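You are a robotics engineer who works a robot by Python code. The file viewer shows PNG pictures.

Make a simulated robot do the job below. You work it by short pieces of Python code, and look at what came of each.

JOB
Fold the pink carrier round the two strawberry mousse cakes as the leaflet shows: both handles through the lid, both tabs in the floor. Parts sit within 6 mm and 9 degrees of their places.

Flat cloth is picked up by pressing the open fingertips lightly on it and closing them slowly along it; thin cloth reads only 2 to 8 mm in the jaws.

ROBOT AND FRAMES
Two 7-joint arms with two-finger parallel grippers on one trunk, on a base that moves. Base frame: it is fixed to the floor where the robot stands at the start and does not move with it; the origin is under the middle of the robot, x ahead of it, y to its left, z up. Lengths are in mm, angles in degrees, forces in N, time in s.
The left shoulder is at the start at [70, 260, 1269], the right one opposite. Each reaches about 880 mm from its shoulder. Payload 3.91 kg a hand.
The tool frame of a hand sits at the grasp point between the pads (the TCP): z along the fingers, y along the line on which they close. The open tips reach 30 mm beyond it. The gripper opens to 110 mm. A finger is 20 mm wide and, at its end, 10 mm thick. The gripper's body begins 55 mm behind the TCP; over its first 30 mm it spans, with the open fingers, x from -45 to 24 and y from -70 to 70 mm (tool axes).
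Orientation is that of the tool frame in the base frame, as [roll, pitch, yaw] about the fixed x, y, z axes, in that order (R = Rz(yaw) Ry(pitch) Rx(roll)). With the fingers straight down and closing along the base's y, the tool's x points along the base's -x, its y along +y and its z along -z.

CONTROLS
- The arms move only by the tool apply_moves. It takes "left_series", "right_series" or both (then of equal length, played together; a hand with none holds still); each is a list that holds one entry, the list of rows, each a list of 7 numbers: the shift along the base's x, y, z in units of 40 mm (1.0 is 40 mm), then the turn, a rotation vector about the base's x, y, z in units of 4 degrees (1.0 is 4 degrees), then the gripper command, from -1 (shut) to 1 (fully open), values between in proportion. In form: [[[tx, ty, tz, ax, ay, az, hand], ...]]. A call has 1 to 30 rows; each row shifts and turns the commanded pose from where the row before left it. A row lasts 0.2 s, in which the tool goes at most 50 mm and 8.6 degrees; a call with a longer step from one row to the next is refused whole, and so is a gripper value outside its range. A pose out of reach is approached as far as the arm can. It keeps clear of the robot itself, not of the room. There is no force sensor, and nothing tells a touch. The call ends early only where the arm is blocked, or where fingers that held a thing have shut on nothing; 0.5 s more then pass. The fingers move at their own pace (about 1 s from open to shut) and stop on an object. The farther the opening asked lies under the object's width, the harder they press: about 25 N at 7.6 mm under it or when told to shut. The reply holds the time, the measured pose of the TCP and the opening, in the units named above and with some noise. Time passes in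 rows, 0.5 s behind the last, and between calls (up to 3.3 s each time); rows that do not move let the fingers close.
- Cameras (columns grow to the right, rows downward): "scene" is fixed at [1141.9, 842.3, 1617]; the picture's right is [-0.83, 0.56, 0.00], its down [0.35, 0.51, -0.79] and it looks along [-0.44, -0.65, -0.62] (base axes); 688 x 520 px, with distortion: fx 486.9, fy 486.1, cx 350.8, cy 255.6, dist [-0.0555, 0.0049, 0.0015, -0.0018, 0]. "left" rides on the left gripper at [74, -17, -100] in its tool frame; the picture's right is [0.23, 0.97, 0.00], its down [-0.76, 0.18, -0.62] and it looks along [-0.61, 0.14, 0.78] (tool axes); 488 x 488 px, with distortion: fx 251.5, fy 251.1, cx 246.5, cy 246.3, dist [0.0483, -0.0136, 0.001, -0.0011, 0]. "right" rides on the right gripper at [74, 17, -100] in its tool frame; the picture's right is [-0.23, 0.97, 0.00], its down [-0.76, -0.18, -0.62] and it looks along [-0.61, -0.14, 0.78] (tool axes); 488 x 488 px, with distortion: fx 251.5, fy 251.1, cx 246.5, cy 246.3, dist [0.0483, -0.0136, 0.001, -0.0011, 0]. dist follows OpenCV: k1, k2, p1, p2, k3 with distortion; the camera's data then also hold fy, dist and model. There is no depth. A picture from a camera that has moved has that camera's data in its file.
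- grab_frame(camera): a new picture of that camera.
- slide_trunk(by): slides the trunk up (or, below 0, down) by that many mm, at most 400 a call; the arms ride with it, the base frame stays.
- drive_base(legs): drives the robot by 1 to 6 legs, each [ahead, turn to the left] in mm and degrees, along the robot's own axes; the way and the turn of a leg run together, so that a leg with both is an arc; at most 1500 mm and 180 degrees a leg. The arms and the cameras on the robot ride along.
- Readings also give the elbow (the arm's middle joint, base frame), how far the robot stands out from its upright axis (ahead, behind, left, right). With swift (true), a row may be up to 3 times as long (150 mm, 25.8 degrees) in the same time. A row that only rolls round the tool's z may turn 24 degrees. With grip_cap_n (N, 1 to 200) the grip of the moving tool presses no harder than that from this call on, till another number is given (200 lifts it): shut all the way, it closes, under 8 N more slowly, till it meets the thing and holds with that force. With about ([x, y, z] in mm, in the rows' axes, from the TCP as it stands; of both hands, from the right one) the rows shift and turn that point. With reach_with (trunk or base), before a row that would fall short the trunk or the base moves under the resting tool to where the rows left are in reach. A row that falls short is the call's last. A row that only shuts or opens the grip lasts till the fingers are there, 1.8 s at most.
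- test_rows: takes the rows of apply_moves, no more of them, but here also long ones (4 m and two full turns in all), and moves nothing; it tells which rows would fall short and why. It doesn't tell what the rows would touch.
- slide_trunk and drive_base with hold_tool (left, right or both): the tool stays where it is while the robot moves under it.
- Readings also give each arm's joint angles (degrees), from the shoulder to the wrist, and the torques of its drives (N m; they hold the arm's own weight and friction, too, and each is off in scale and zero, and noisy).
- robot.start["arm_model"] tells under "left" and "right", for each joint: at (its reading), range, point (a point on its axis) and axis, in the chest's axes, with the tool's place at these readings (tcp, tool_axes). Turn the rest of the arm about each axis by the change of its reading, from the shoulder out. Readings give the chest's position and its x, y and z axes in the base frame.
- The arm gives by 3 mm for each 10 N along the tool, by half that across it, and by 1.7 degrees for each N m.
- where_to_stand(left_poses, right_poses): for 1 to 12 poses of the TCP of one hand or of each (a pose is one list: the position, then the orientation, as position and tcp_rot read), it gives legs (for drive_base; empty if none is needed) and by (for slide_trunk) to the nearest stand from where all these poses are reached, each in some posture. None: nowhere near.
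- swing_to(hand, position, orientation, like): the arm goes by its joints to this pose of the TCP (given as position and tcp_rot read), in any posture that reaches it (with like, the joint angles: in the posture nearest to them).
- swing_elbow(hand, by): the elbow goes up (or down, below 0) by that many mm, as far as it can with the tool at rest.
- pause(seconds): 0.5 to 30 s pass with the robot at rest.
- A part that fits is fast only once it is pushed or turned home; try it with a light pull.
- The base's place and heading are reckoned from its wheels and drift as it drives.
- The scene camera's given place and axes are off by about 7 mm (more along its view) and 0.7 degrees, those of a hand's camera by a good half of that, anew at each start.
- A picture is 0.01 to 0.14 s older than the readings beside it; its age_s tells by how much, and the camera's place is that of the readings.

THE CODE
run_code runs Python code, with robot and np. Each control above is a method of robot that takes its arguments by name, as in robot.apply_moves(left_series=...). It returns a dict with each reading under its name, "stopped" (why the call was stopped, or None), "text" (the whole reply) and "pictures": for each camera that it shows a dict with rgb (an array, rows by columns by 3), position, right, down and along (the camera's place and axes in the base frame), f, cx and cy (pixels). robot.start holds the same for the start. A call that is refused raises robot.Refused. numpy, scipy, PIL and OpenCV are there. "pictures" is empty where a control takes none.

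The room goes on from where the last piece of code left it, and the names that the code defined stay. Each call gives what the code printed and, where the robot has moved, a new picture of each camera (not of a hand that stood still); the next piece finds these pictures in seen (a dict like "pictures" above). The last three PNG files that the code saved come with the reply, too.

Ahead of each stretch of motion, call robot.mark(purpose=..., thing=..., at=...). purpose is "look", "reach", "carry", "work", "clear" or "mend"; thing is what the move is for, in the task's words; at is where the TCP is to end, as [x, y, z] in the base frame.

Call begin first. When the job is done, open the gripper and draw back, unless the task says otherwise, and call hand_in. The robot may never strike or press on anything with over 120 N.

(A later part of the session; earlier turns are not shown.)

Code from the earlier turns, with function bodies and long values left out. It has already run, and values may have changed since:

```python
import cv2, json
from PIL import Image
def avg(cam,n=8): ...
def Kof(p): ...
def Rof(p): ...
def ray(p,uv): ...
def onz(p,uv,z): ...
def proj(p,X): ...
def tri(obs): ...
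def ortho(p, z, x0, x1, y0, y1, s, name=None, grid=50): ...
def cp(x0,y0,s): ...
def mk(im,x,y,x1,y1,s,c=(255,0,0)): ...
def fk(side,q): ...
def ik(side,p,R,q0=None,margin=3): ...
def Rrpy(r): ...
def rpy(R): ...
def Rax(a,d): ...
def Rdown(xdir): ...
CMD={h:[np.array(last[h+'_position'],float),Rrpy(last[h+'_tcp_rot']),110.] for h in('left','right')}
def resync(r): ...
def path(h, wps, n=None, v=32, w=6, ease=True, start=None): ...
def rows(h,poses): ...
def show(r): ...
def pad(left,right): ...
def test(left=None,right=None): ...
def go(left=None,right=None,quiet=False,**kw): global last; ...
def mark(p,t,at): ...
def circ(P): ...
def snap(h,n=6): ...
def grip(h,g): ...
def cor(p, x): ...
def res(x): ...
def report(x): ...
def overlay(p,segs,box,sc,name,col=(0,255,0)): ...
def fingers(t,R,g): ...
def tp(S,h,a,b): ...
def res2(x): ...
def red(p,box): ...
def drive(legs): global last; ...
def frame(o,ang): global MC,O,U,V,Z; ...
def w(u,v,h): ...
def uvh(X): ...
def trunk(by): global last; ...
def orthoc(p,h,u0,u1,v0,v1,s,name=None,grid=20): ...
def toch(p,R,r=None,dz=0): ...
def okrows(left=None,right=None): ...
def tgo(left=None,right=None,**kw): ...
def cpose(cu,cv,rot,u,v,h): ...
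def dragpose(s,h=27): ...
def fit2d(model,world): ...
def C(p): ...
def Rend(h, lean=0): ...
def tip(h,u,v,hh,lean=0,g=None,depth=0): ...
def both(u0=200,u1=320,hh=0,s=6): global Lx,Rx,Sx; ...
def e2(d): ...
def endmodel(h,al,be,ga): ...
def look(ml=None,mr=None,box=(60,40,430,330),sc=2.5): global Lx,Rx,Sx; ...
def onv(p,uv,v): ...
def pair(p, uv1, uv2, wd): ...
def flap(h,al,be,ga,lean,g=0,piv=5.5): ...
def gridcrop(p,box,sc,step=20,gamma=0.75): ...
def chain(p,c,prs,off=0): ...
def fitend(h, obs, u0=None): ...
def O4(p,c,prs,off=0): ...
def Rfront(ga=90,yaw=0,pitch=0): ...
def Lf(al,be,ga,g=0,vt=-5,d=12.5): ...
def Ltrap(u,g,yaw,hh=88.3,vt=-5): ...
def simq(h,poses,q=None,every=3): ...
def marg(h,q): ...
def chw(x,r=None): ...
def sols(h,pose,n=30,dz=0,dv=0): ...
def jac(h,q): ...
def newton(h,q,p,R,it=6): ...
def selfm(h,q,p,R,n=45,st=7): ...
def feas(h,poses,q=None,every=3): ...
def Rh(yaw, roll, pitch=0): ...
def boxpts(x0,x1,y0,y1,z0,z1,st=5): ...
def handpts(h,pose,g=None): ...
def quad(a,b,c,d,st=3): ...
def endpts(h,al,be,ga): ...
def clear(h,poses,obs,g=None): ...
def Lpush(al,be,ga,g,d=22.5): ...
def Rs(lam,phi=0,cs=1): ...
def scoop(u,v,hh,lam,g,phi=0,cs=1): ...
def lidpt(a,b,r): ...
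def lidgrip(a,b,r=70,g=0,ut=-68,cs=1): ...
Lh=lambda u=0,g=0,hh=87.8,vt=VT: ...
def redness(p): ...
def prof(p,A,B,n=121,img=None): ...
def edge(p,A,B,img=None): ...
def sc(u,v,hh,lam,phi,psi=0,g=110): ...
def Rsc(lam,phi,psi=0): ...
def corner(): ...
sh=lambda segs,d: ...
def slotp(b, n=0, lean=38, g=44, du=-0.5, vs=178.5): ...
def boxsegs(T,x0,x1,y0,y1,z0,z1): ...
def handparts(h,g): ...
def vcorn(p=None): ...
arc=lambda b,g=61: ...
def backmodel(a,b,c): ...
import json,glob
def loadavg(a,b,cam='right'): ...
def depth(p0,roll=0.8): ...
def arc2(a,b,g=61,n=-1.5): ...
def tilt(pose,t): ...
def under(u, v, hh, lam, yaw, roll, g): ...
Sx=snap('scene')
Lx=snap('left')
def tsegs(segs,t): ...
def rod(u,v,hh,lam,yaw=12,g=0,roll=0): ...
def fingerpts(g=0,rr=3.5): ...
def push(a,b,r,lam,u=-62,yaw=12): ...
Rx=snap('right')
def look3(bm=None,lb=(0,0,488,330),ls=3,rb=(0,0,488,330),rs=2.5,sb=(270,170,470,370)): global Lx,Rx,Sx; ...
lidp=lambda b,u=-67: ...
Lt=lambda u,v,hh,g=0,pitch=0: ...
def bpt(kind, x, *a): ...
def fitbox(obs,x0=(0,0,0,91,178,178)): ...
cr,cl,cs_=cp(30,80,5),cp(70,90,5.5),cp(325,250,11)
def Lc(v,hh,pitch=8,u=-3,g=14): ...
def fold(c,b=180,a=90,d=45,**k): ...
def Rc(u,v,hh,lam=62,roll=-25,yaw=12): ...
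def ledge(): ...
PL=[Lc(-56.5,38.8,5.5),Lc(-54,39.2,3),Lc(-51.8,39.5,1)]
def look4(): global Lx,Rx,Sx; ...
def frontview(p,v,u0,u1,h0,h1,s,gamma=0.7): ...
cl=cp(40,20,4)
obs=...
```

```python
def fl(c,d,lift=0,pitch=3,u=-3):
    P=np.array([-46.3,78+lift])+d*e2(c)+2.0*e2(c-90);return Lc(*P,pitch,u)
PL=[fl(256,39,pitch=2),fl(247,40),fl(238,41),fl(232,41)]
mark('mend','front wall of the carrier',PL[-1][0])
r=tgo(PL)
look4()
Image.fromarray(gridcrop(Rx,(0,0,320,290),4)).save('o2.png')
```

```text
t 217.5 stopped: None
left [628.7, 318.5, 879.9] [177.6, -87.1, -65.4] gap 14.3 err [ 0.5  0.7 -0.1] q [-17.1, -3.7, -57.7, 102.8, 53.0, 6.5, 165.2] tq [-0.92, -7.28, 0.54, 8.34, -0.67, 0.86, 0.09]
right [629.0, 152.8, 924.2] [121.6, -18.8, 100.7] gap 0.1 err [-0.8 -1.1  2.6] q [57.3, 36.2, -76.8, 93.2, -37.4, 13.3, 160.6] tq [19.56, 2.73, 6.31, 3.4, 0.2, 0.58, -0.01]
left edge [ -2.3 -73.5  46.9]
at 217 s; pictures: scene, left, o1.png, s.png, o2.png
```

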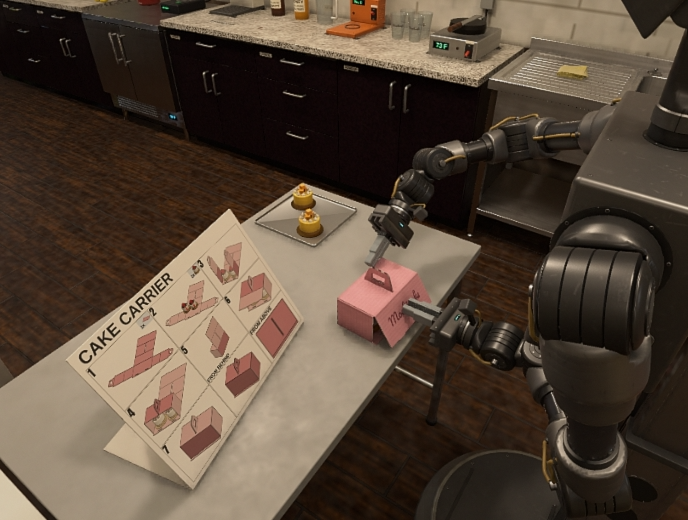

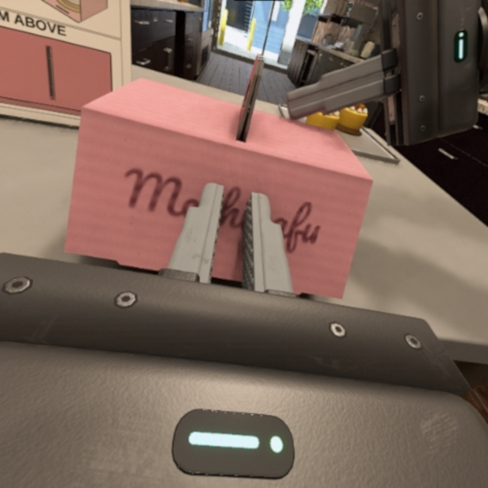

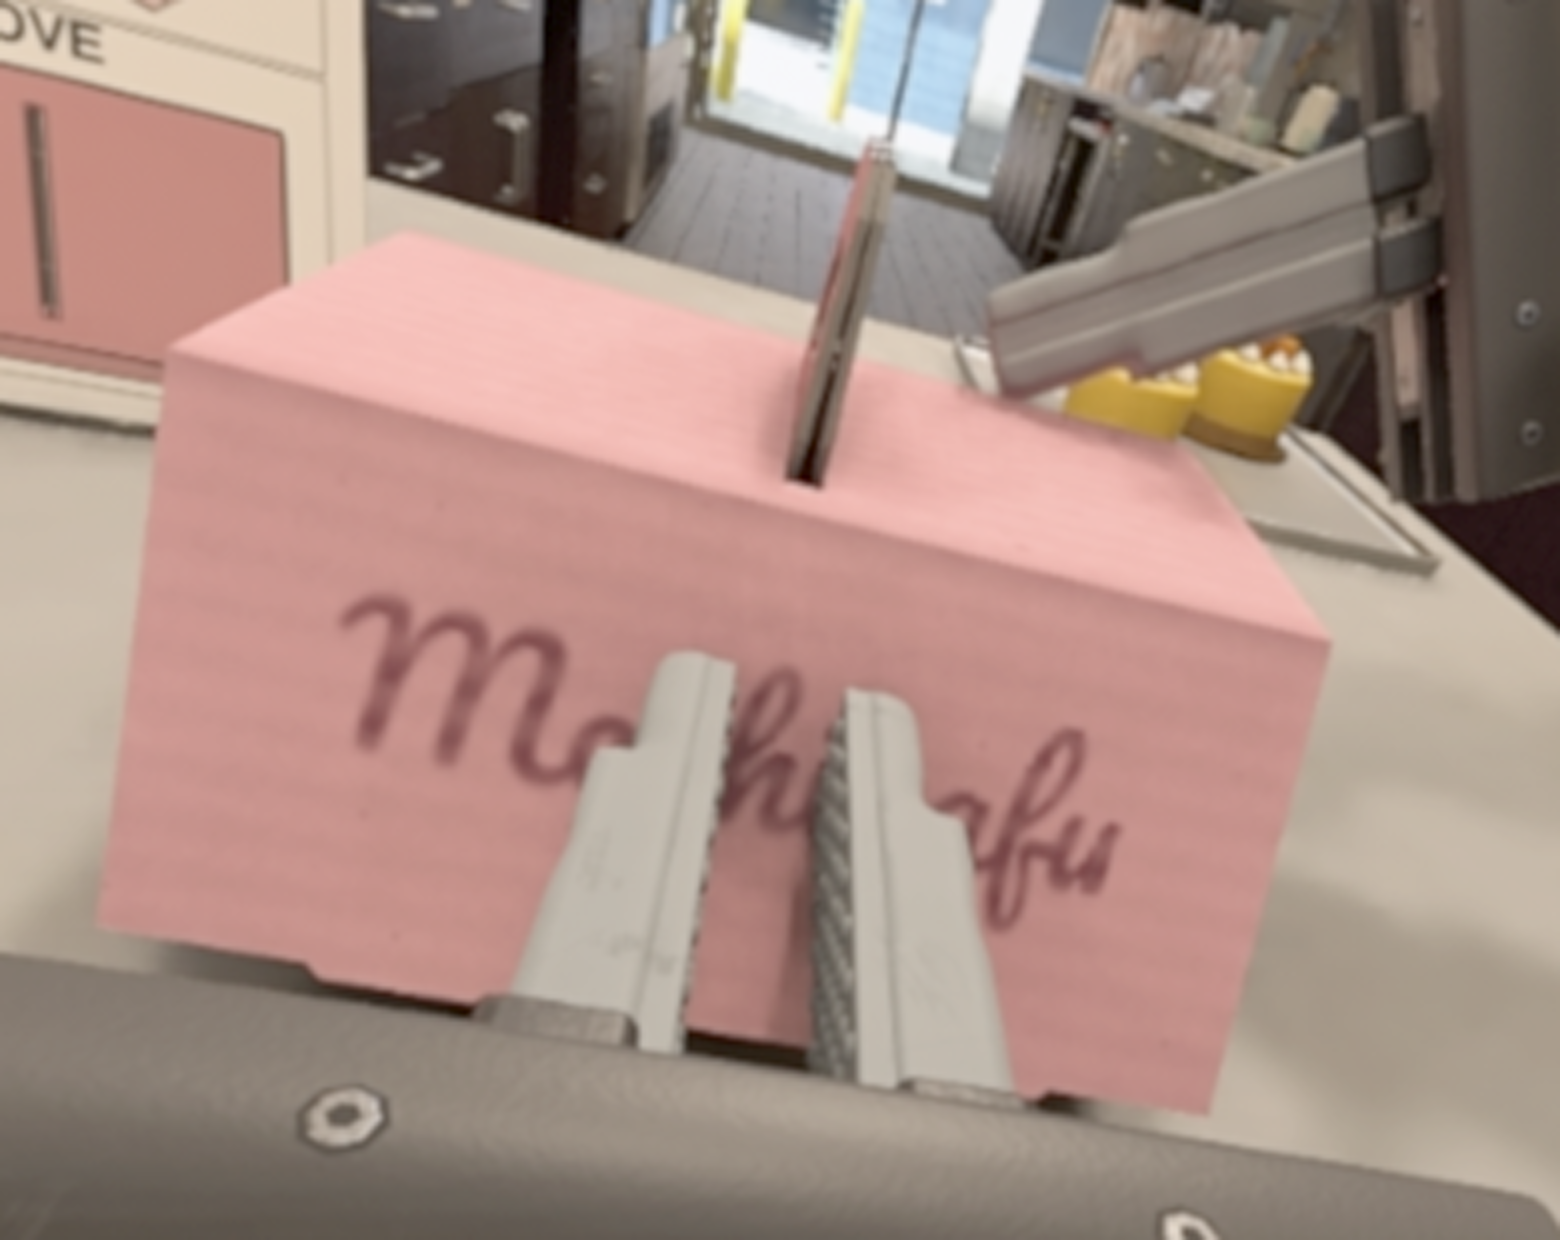

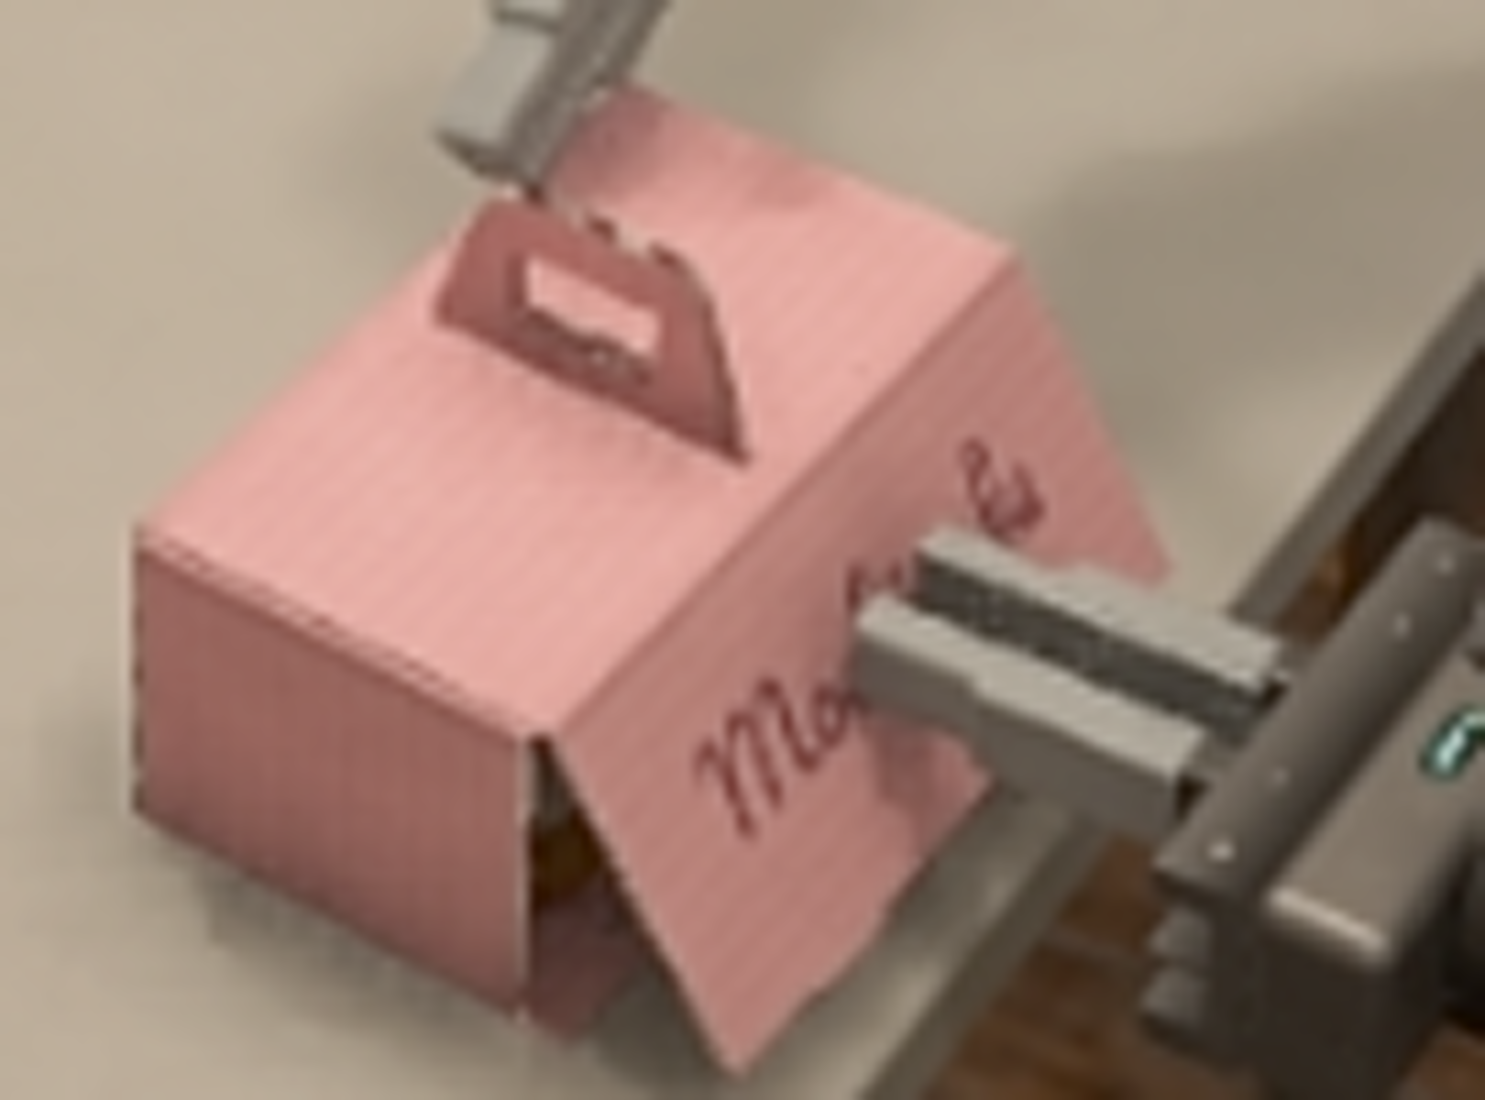

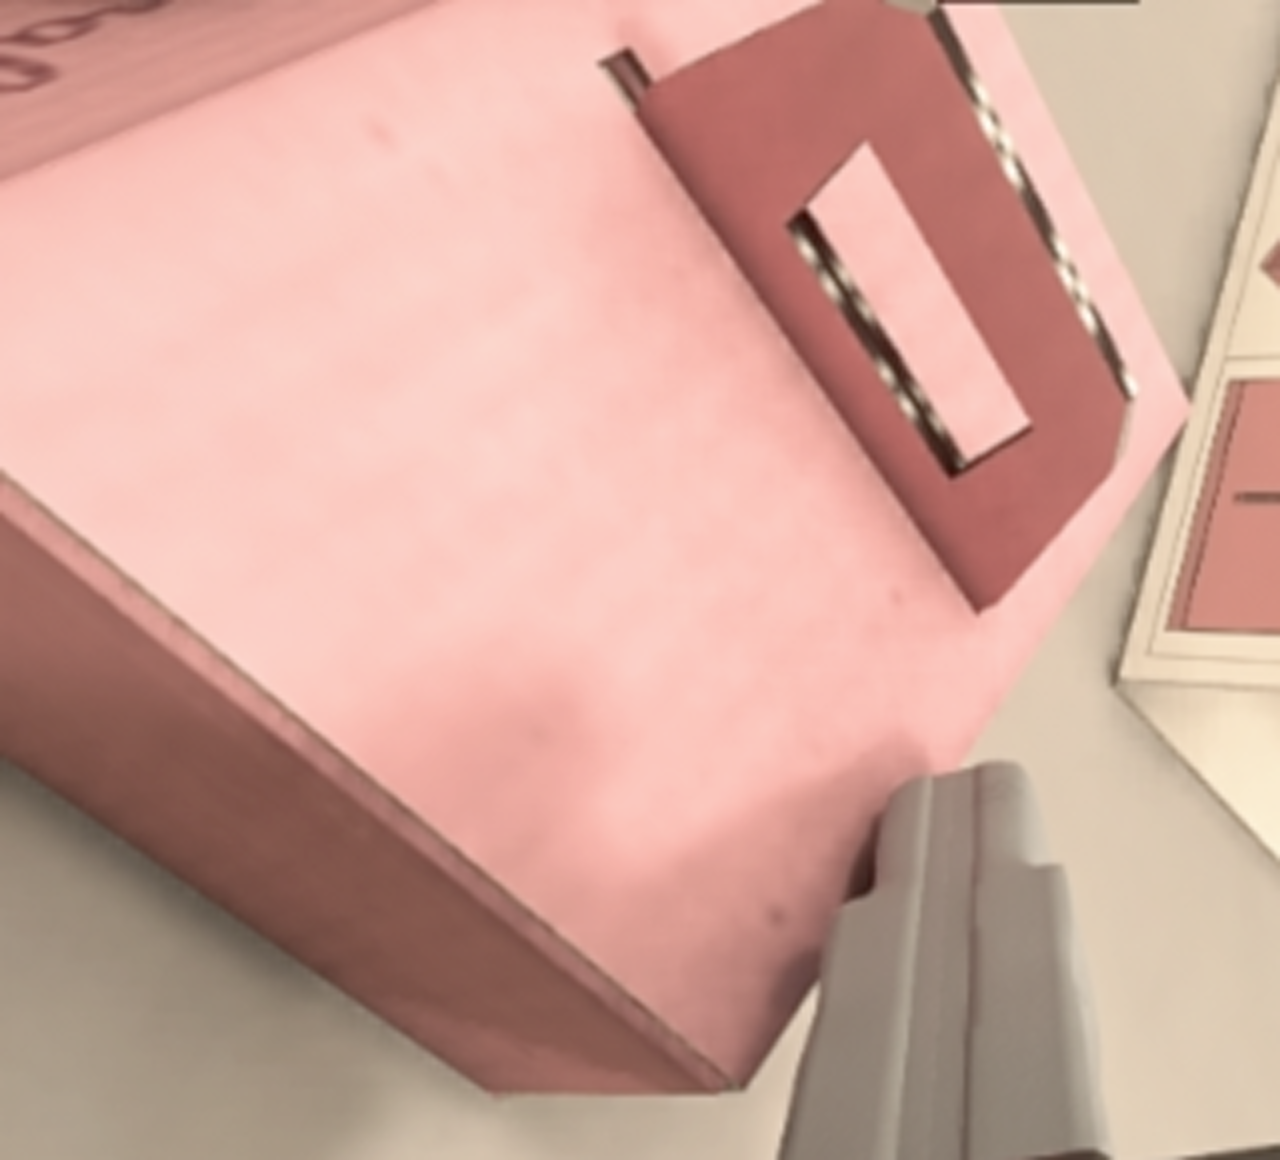

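```python
PL=path('left',[fl(242,52,pitch=5,u=-8),fl(252,62,pitch=6,u=-13),Lc(-58.5,13,6,-15)],n=6)+[Lc(-56,13.5,6,-15),Lc(-53,14.5,6,-15)]
PR=[CMD['right']]*3+[Rc(-42,46-0.25*x,77-x) for x in(1,2,3,4)]
X=uvh(np.vstack(list(handpts('left',Lc(-47,13,6,-15)).values())));print(X[X[:,2]<2][:,1].max())
for px in[(1300,1322),(1560,1360)]: pass
print([uvh(onz(C(Lx),px,O[2]-1.5)).round() for px in[(445,341),(487,346)]])
mark('work','tabs of the carrier',PL[-1][0])
r=tgo(PL,PR)
look4()
Image.fromarray(np.vstack([gridcrop(Lx,(70,185,210,245),11,gamma=0.6),gridcrop(Lx,(235,210,375,270),11,gamma=0.6)])).save('o2.png')
```

```text
-133.62493037165618
[array([-168., -104.,   -2.]), array([-204., -103.,   -2.])]
t 219.2 stopped: None
left [624.3, 298.7, 848.2] [178.1, -84.0, -66.0] gap 13.9 err [-0.6  4.6 -0.9] q [-15.3, -6.6, -54.8, 95.4, 51.4, 5.7, 168.8] tq [5.07, -9.59, 1.9, 9.4, -1.25, 0.84, 0.03]
right [628.3, 153.9, 923.1] [121.2, -18.5, 100.5] gap 0.1 err [-1.1 -0.9  5.5] q [56.9, 36.3, -76.7, 93.0, -36.9, 13.5, 160.0] tq [15.23, 2.57, 2.15, 4.06, -1.41, 0.38, -0.02]
left edge [-13.9 -57.5  13.6]
at 219 s; pictures: scene, left, o1.png, s.png, o2.png
```

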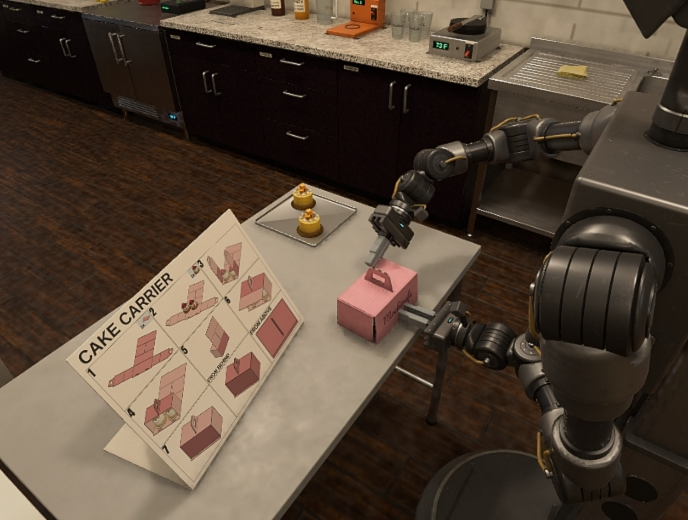

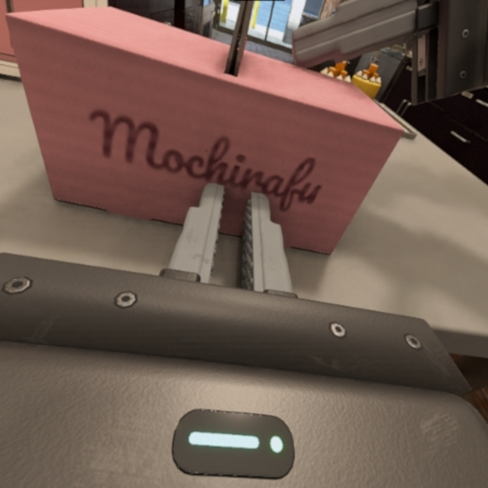

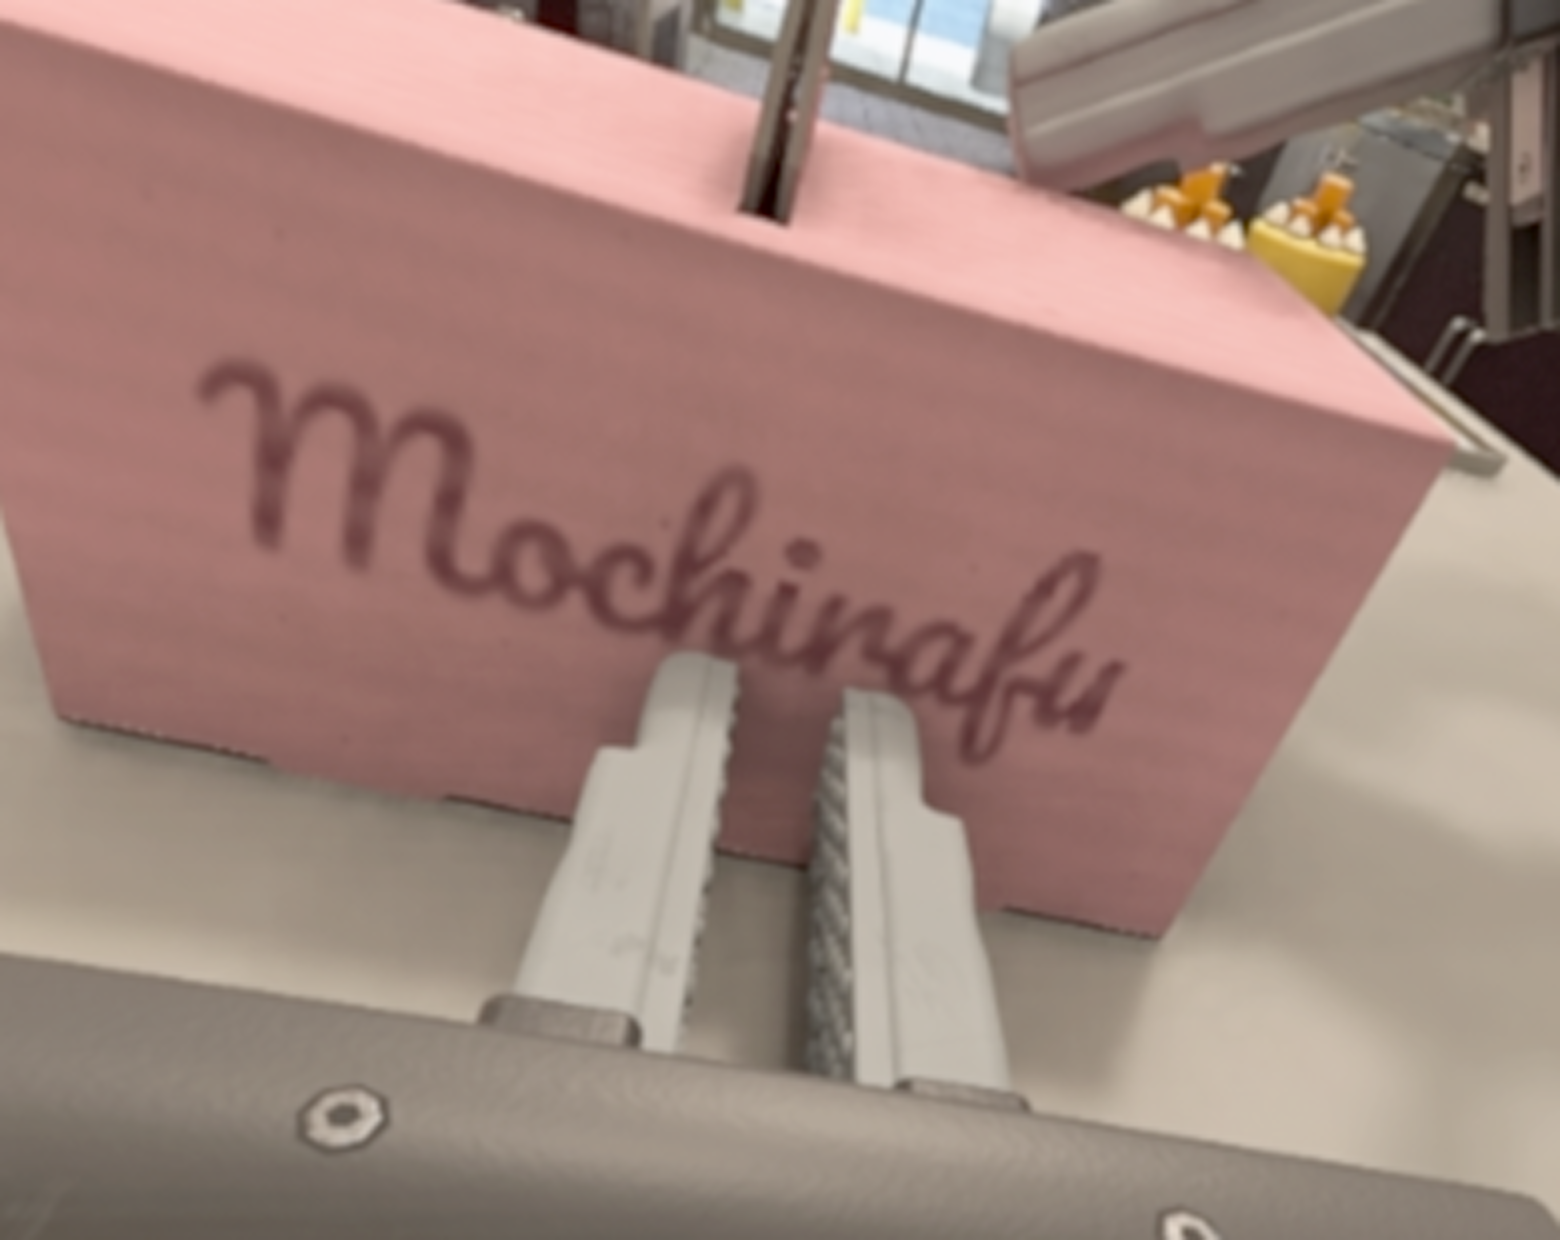

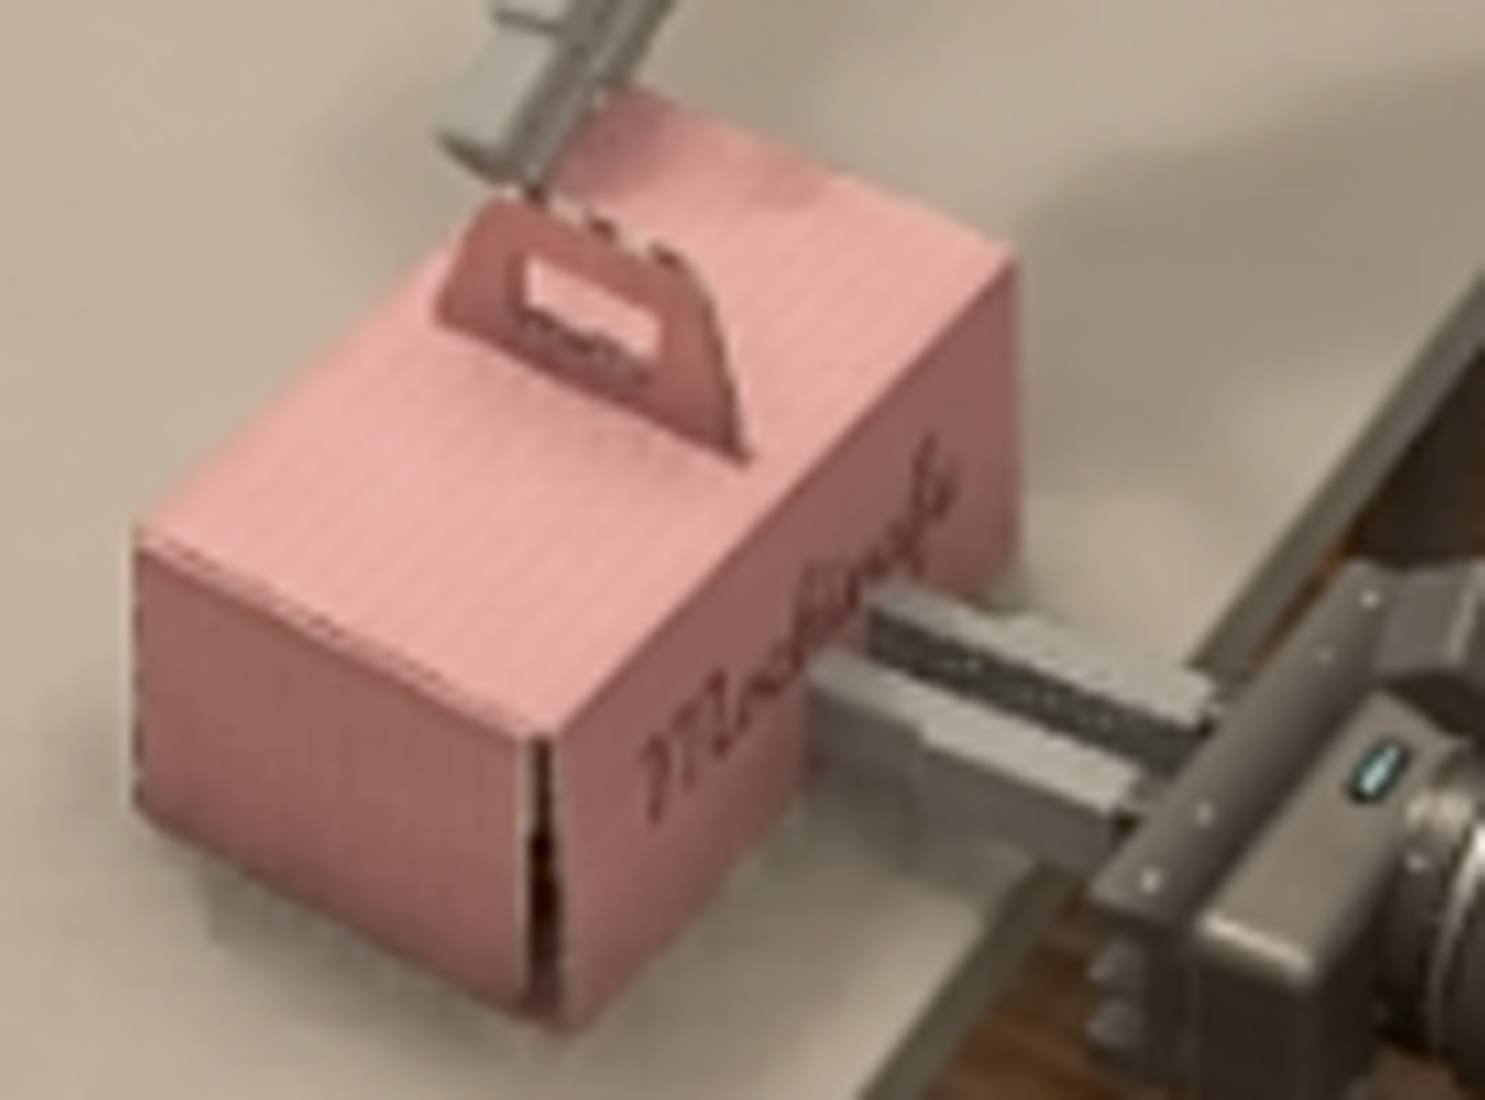

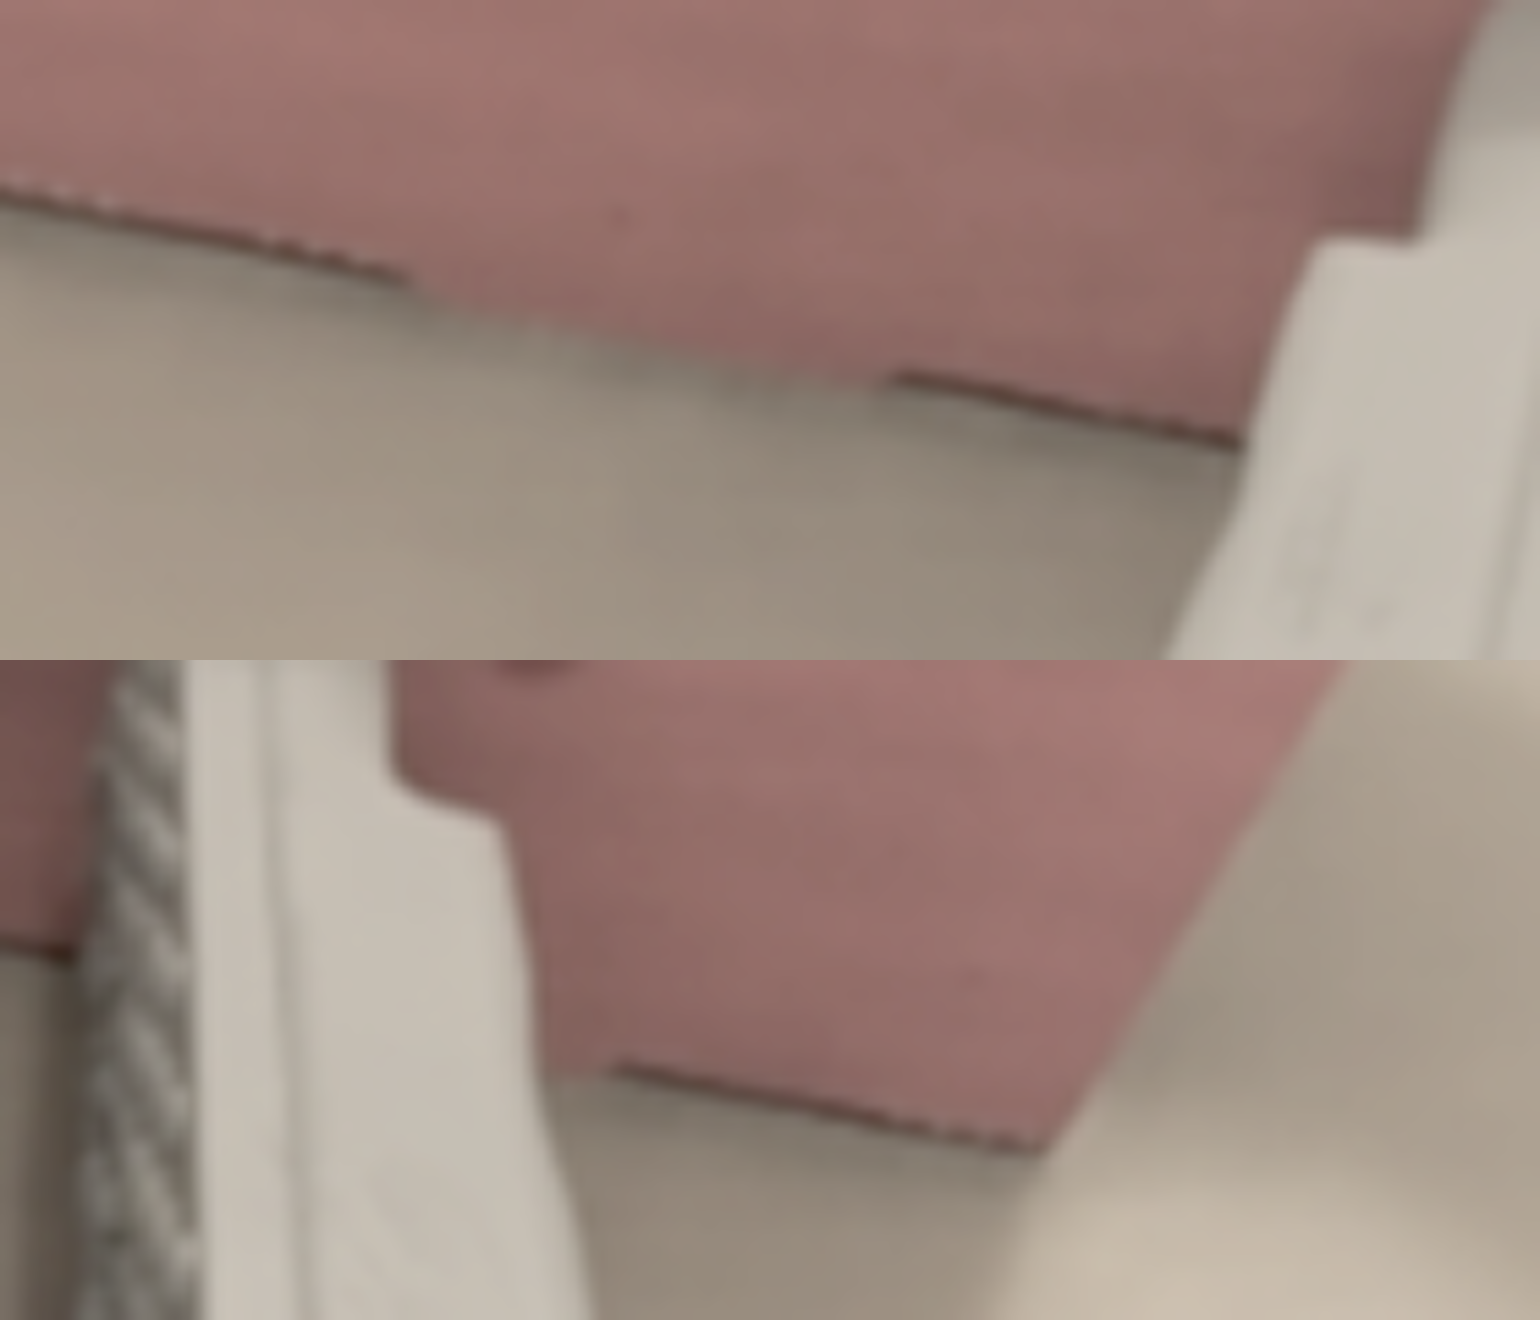

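```python
PL=path('left',[Lc(-59,14,6,-15),fl(248,61,pitch=6,u=-13),fl(232,56,pitch=5,u=-8),fl(214,54,pitch=4,u=-3)],n=8)
PR=[CMD['right']]*2+[Rc(-42,45.5,75),Rc(-42,46.5,77.3)]
mark('mend','front wall of the carrier',PL[-1][0])
r=tgo(PL,PR)
look4()
Image.fromarray(gridcrop(Rx,(0,0,320,290),4)).save('o2.png')
```

```text
t 221.2 stopped: None
left [620.5, 335.8, 882.6] [176.7, -85.8, -64.9] gap 14.5 err [-0.6  0.5 -0.4] q [-19.6, -3.2, -58.9, 105.2, 53.5, 6.5, 163.6] tq [-1.77, -7.48, 0.19, 8.25, -0.74, 0.87, 0.08]
right [629.9, 152.9, 923.8] [121.7, -18.8, 100.7] gap 0.1 err [-0.1 -0.6  1.9] q [57.1, 36.2, -76.7, 93.1, -37.4, 13.4, 160.4] tq [19.66, 3.02, 5.35, 3.19, 0.05, 0.4, -0.02]
left edge [ -3.6 -92.9  48.9]
at 221 s; pictures: scene, left, o1.png, s.png, o2.png
```

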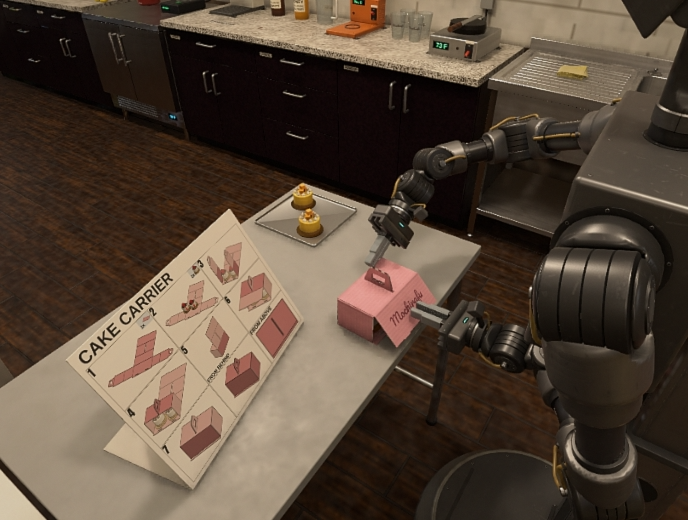

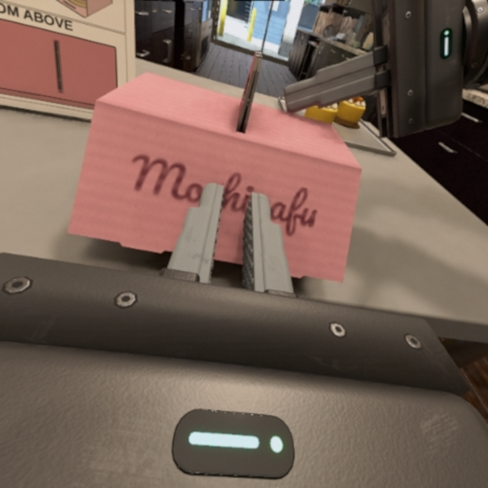

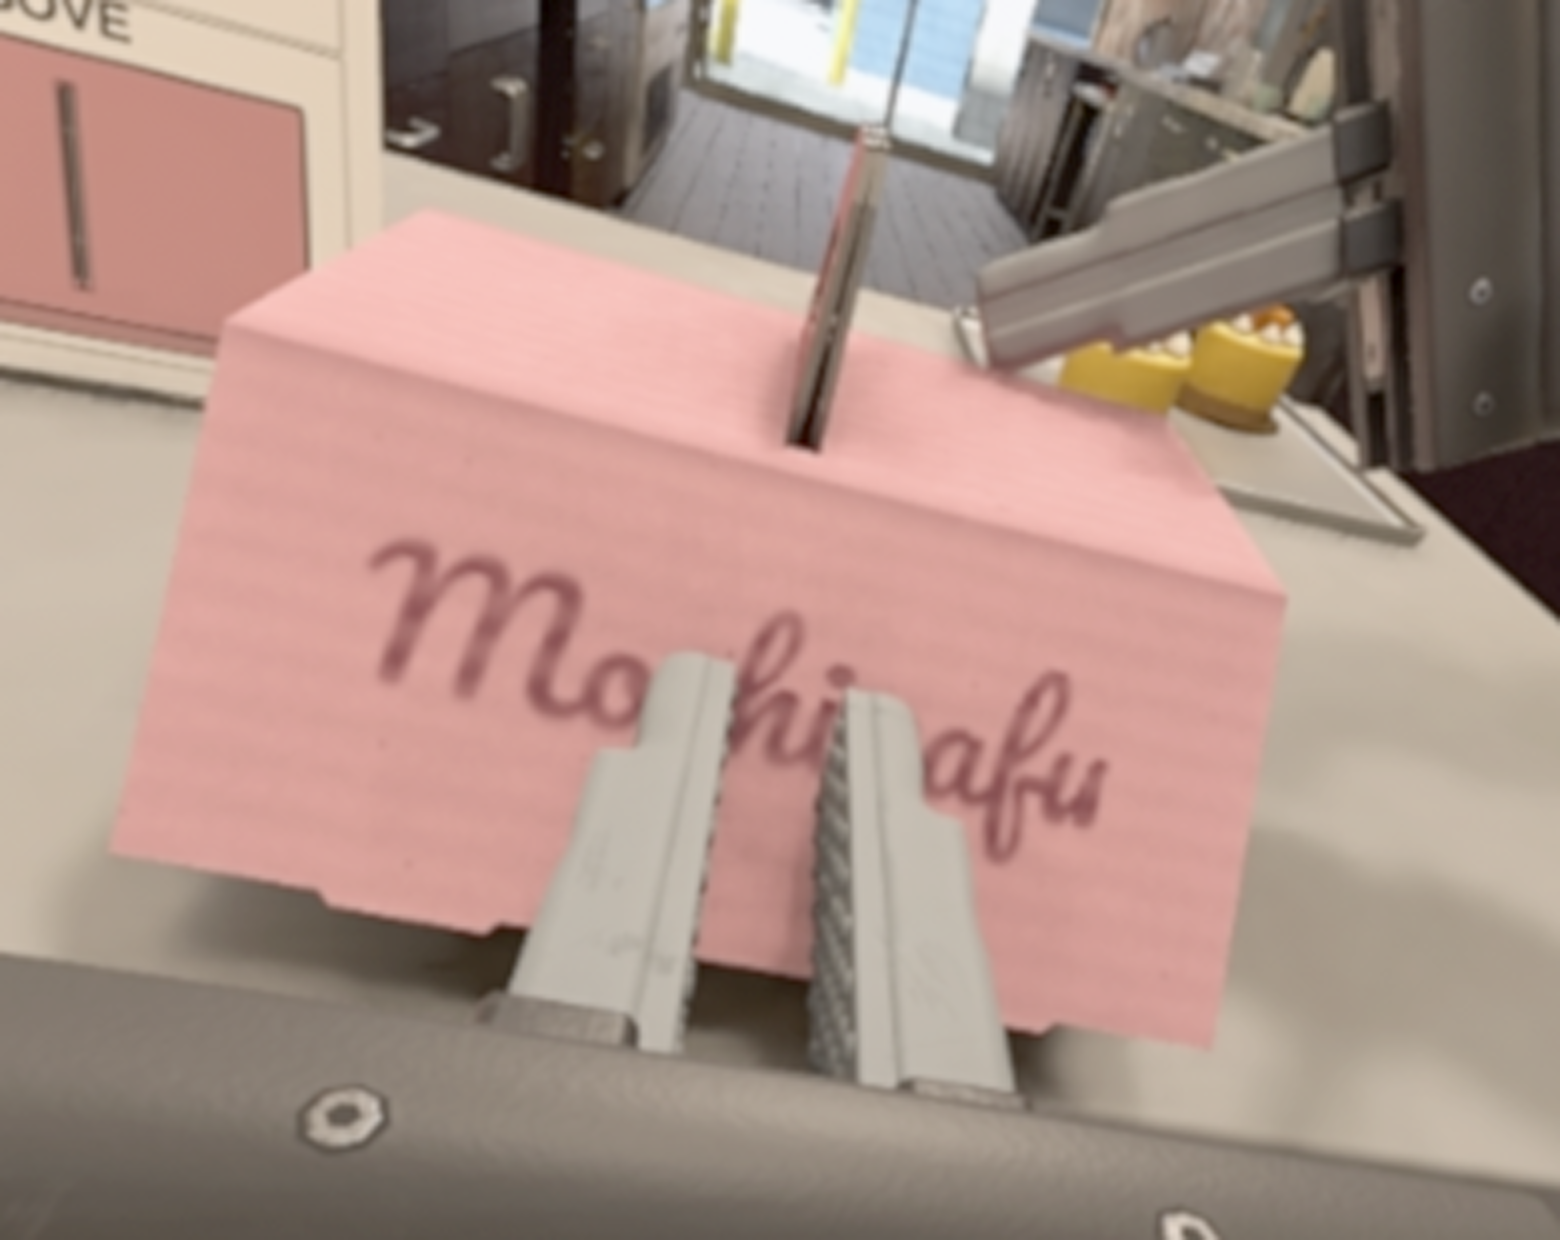

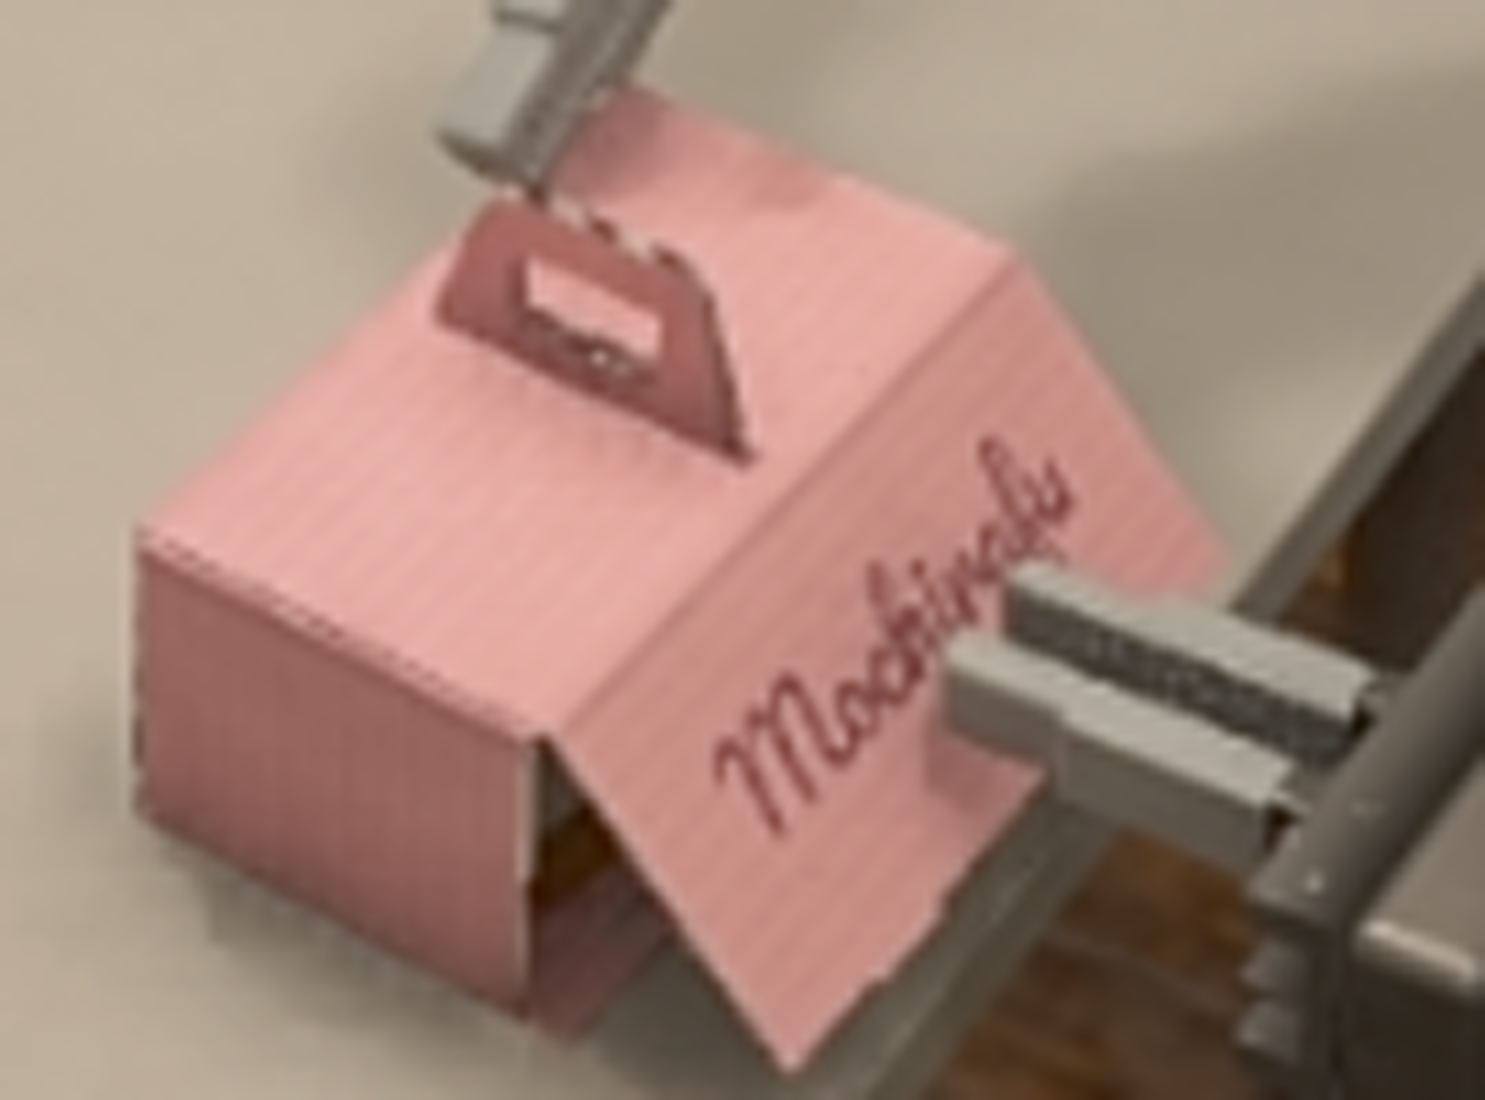

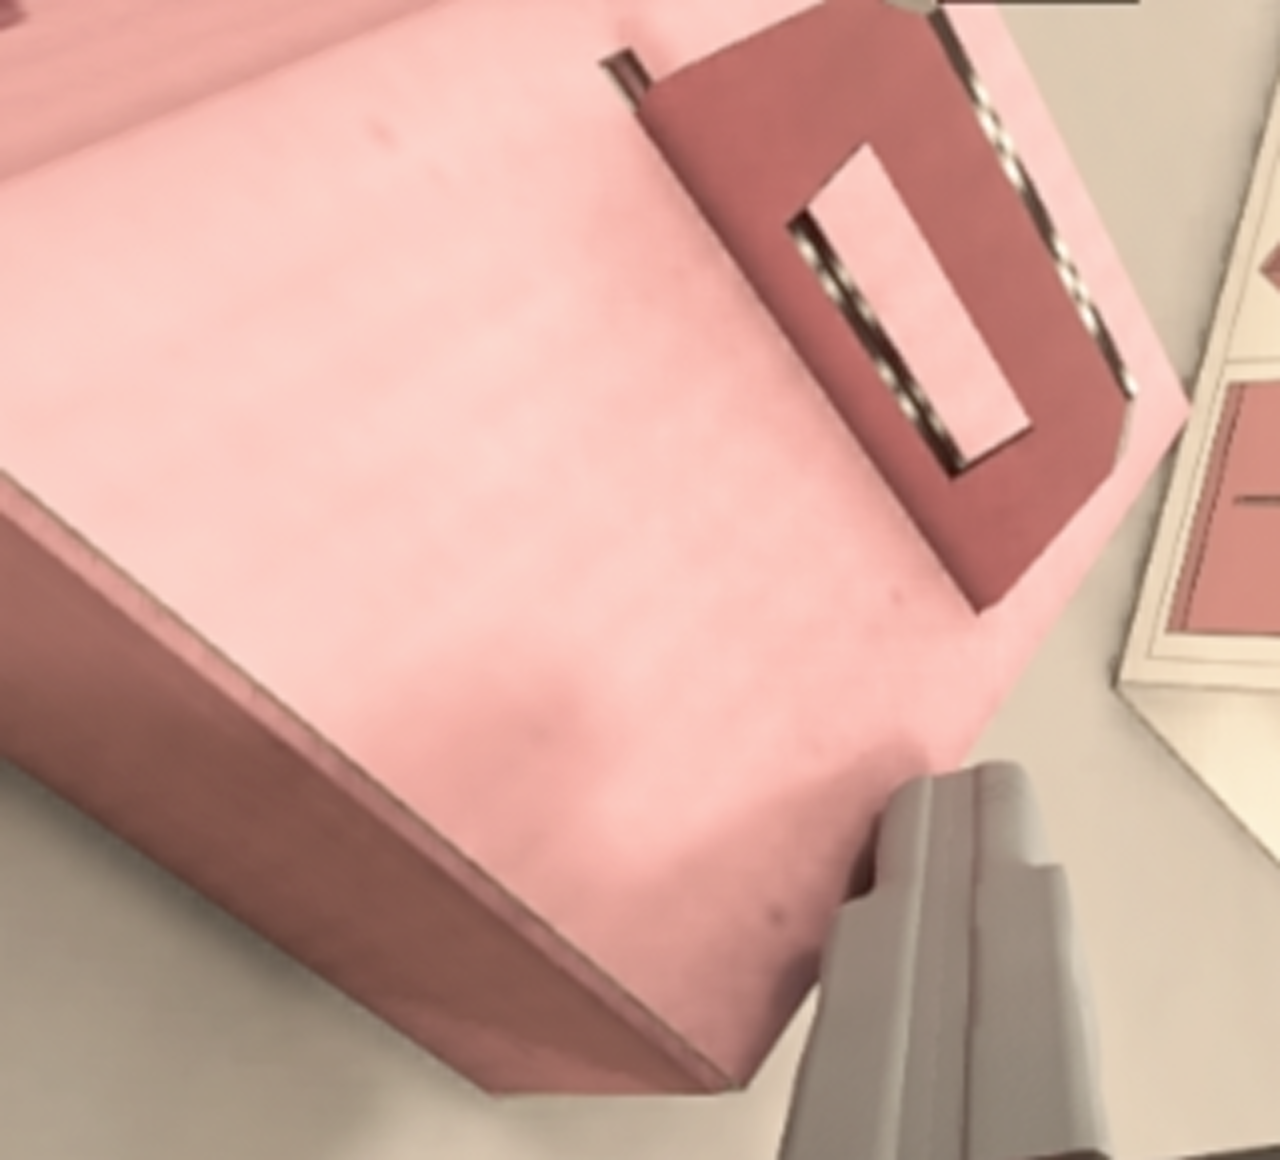

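```python
fs=sorted(glob.glob('pics/*_right.png'),key=lambda s:int(s.split('/')[1].split('_')[0]));ids=[int(f[5:].split('_')[0]) for f in fs]
G=[];
for i in ids[-70:]:
    if G and i-G[-1][-1]<=1:G[-1].append(i)
    else:G.append([i])
G=[g for g in G if len(g)>=6];print([(g[0],g[-1]) for g in G])
ims=[loadavg(g[0],g[-1]) for g in G[-6:]]
Image.fromarray(np.vstack([np.hstack([gridcrop(p,(0,108,30,160),9,gamma=1) for p in ims]),np.hstack([gridcrop(p,(142,0,172,50),9,gamma=1) for p in ims]),np.hstack([gridcrop(p,(230,130,260,165),9,gamma=1) for p in ims])])).save('o2.png')
ref=ims[-1]['rgb'][...,0].astype(np.float32)
def shift(p,box):
    x0,y0,x1,y1=box;W=np.float32([[1,0,x0],[0,1,y0]]);cv2.findTransformECC(ref[y0:y1,x0:x1].copy(),p['rgb'][...,0].astype(np.float32),W,cv2.MOTION_TRANSLATION,(3,200,1e-6),None,3);return (W[:,2]-[x0,y0]).round(2)
for p in ims: print('slot end',shift(p,(144,6,160,19)),'hole',shift(p,(192,30,222,66)),'lid dot',shift(p,(86,25,104,42)))
```

```text
[(1177, 1182), (1198, 1203), (1221, 1226), (1242, 1247), (1263, 1268), (1292, 1297), (1321, 1326), (1350, 1355), (1379, 1384)]
slot end [-1.63 -0.51] hole [-1.11 -0.55] lid dot [-1.72  0.51]
slot end [-1.34 -0.43] hole [-0.78 -0.47] lid dot [-1.18  0.48]
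slot end [-0.84 -0.41] hole [-0.36 -0.36] lid dot [-0.67 -0.01]
slot end [-0.22 -0.15] hole [-0.14 -0.09] lid dot [-0.36  0.01]
slot end [ 0.34 -0.66] hole [ 0.84 -0.34] lid dot [ 0.68 -0.85]
slot end [-0.09 -0.01] hole [-0.01  0.  ] lid dot [0.   0.01]
at 221 s; pictures: o2.png
```

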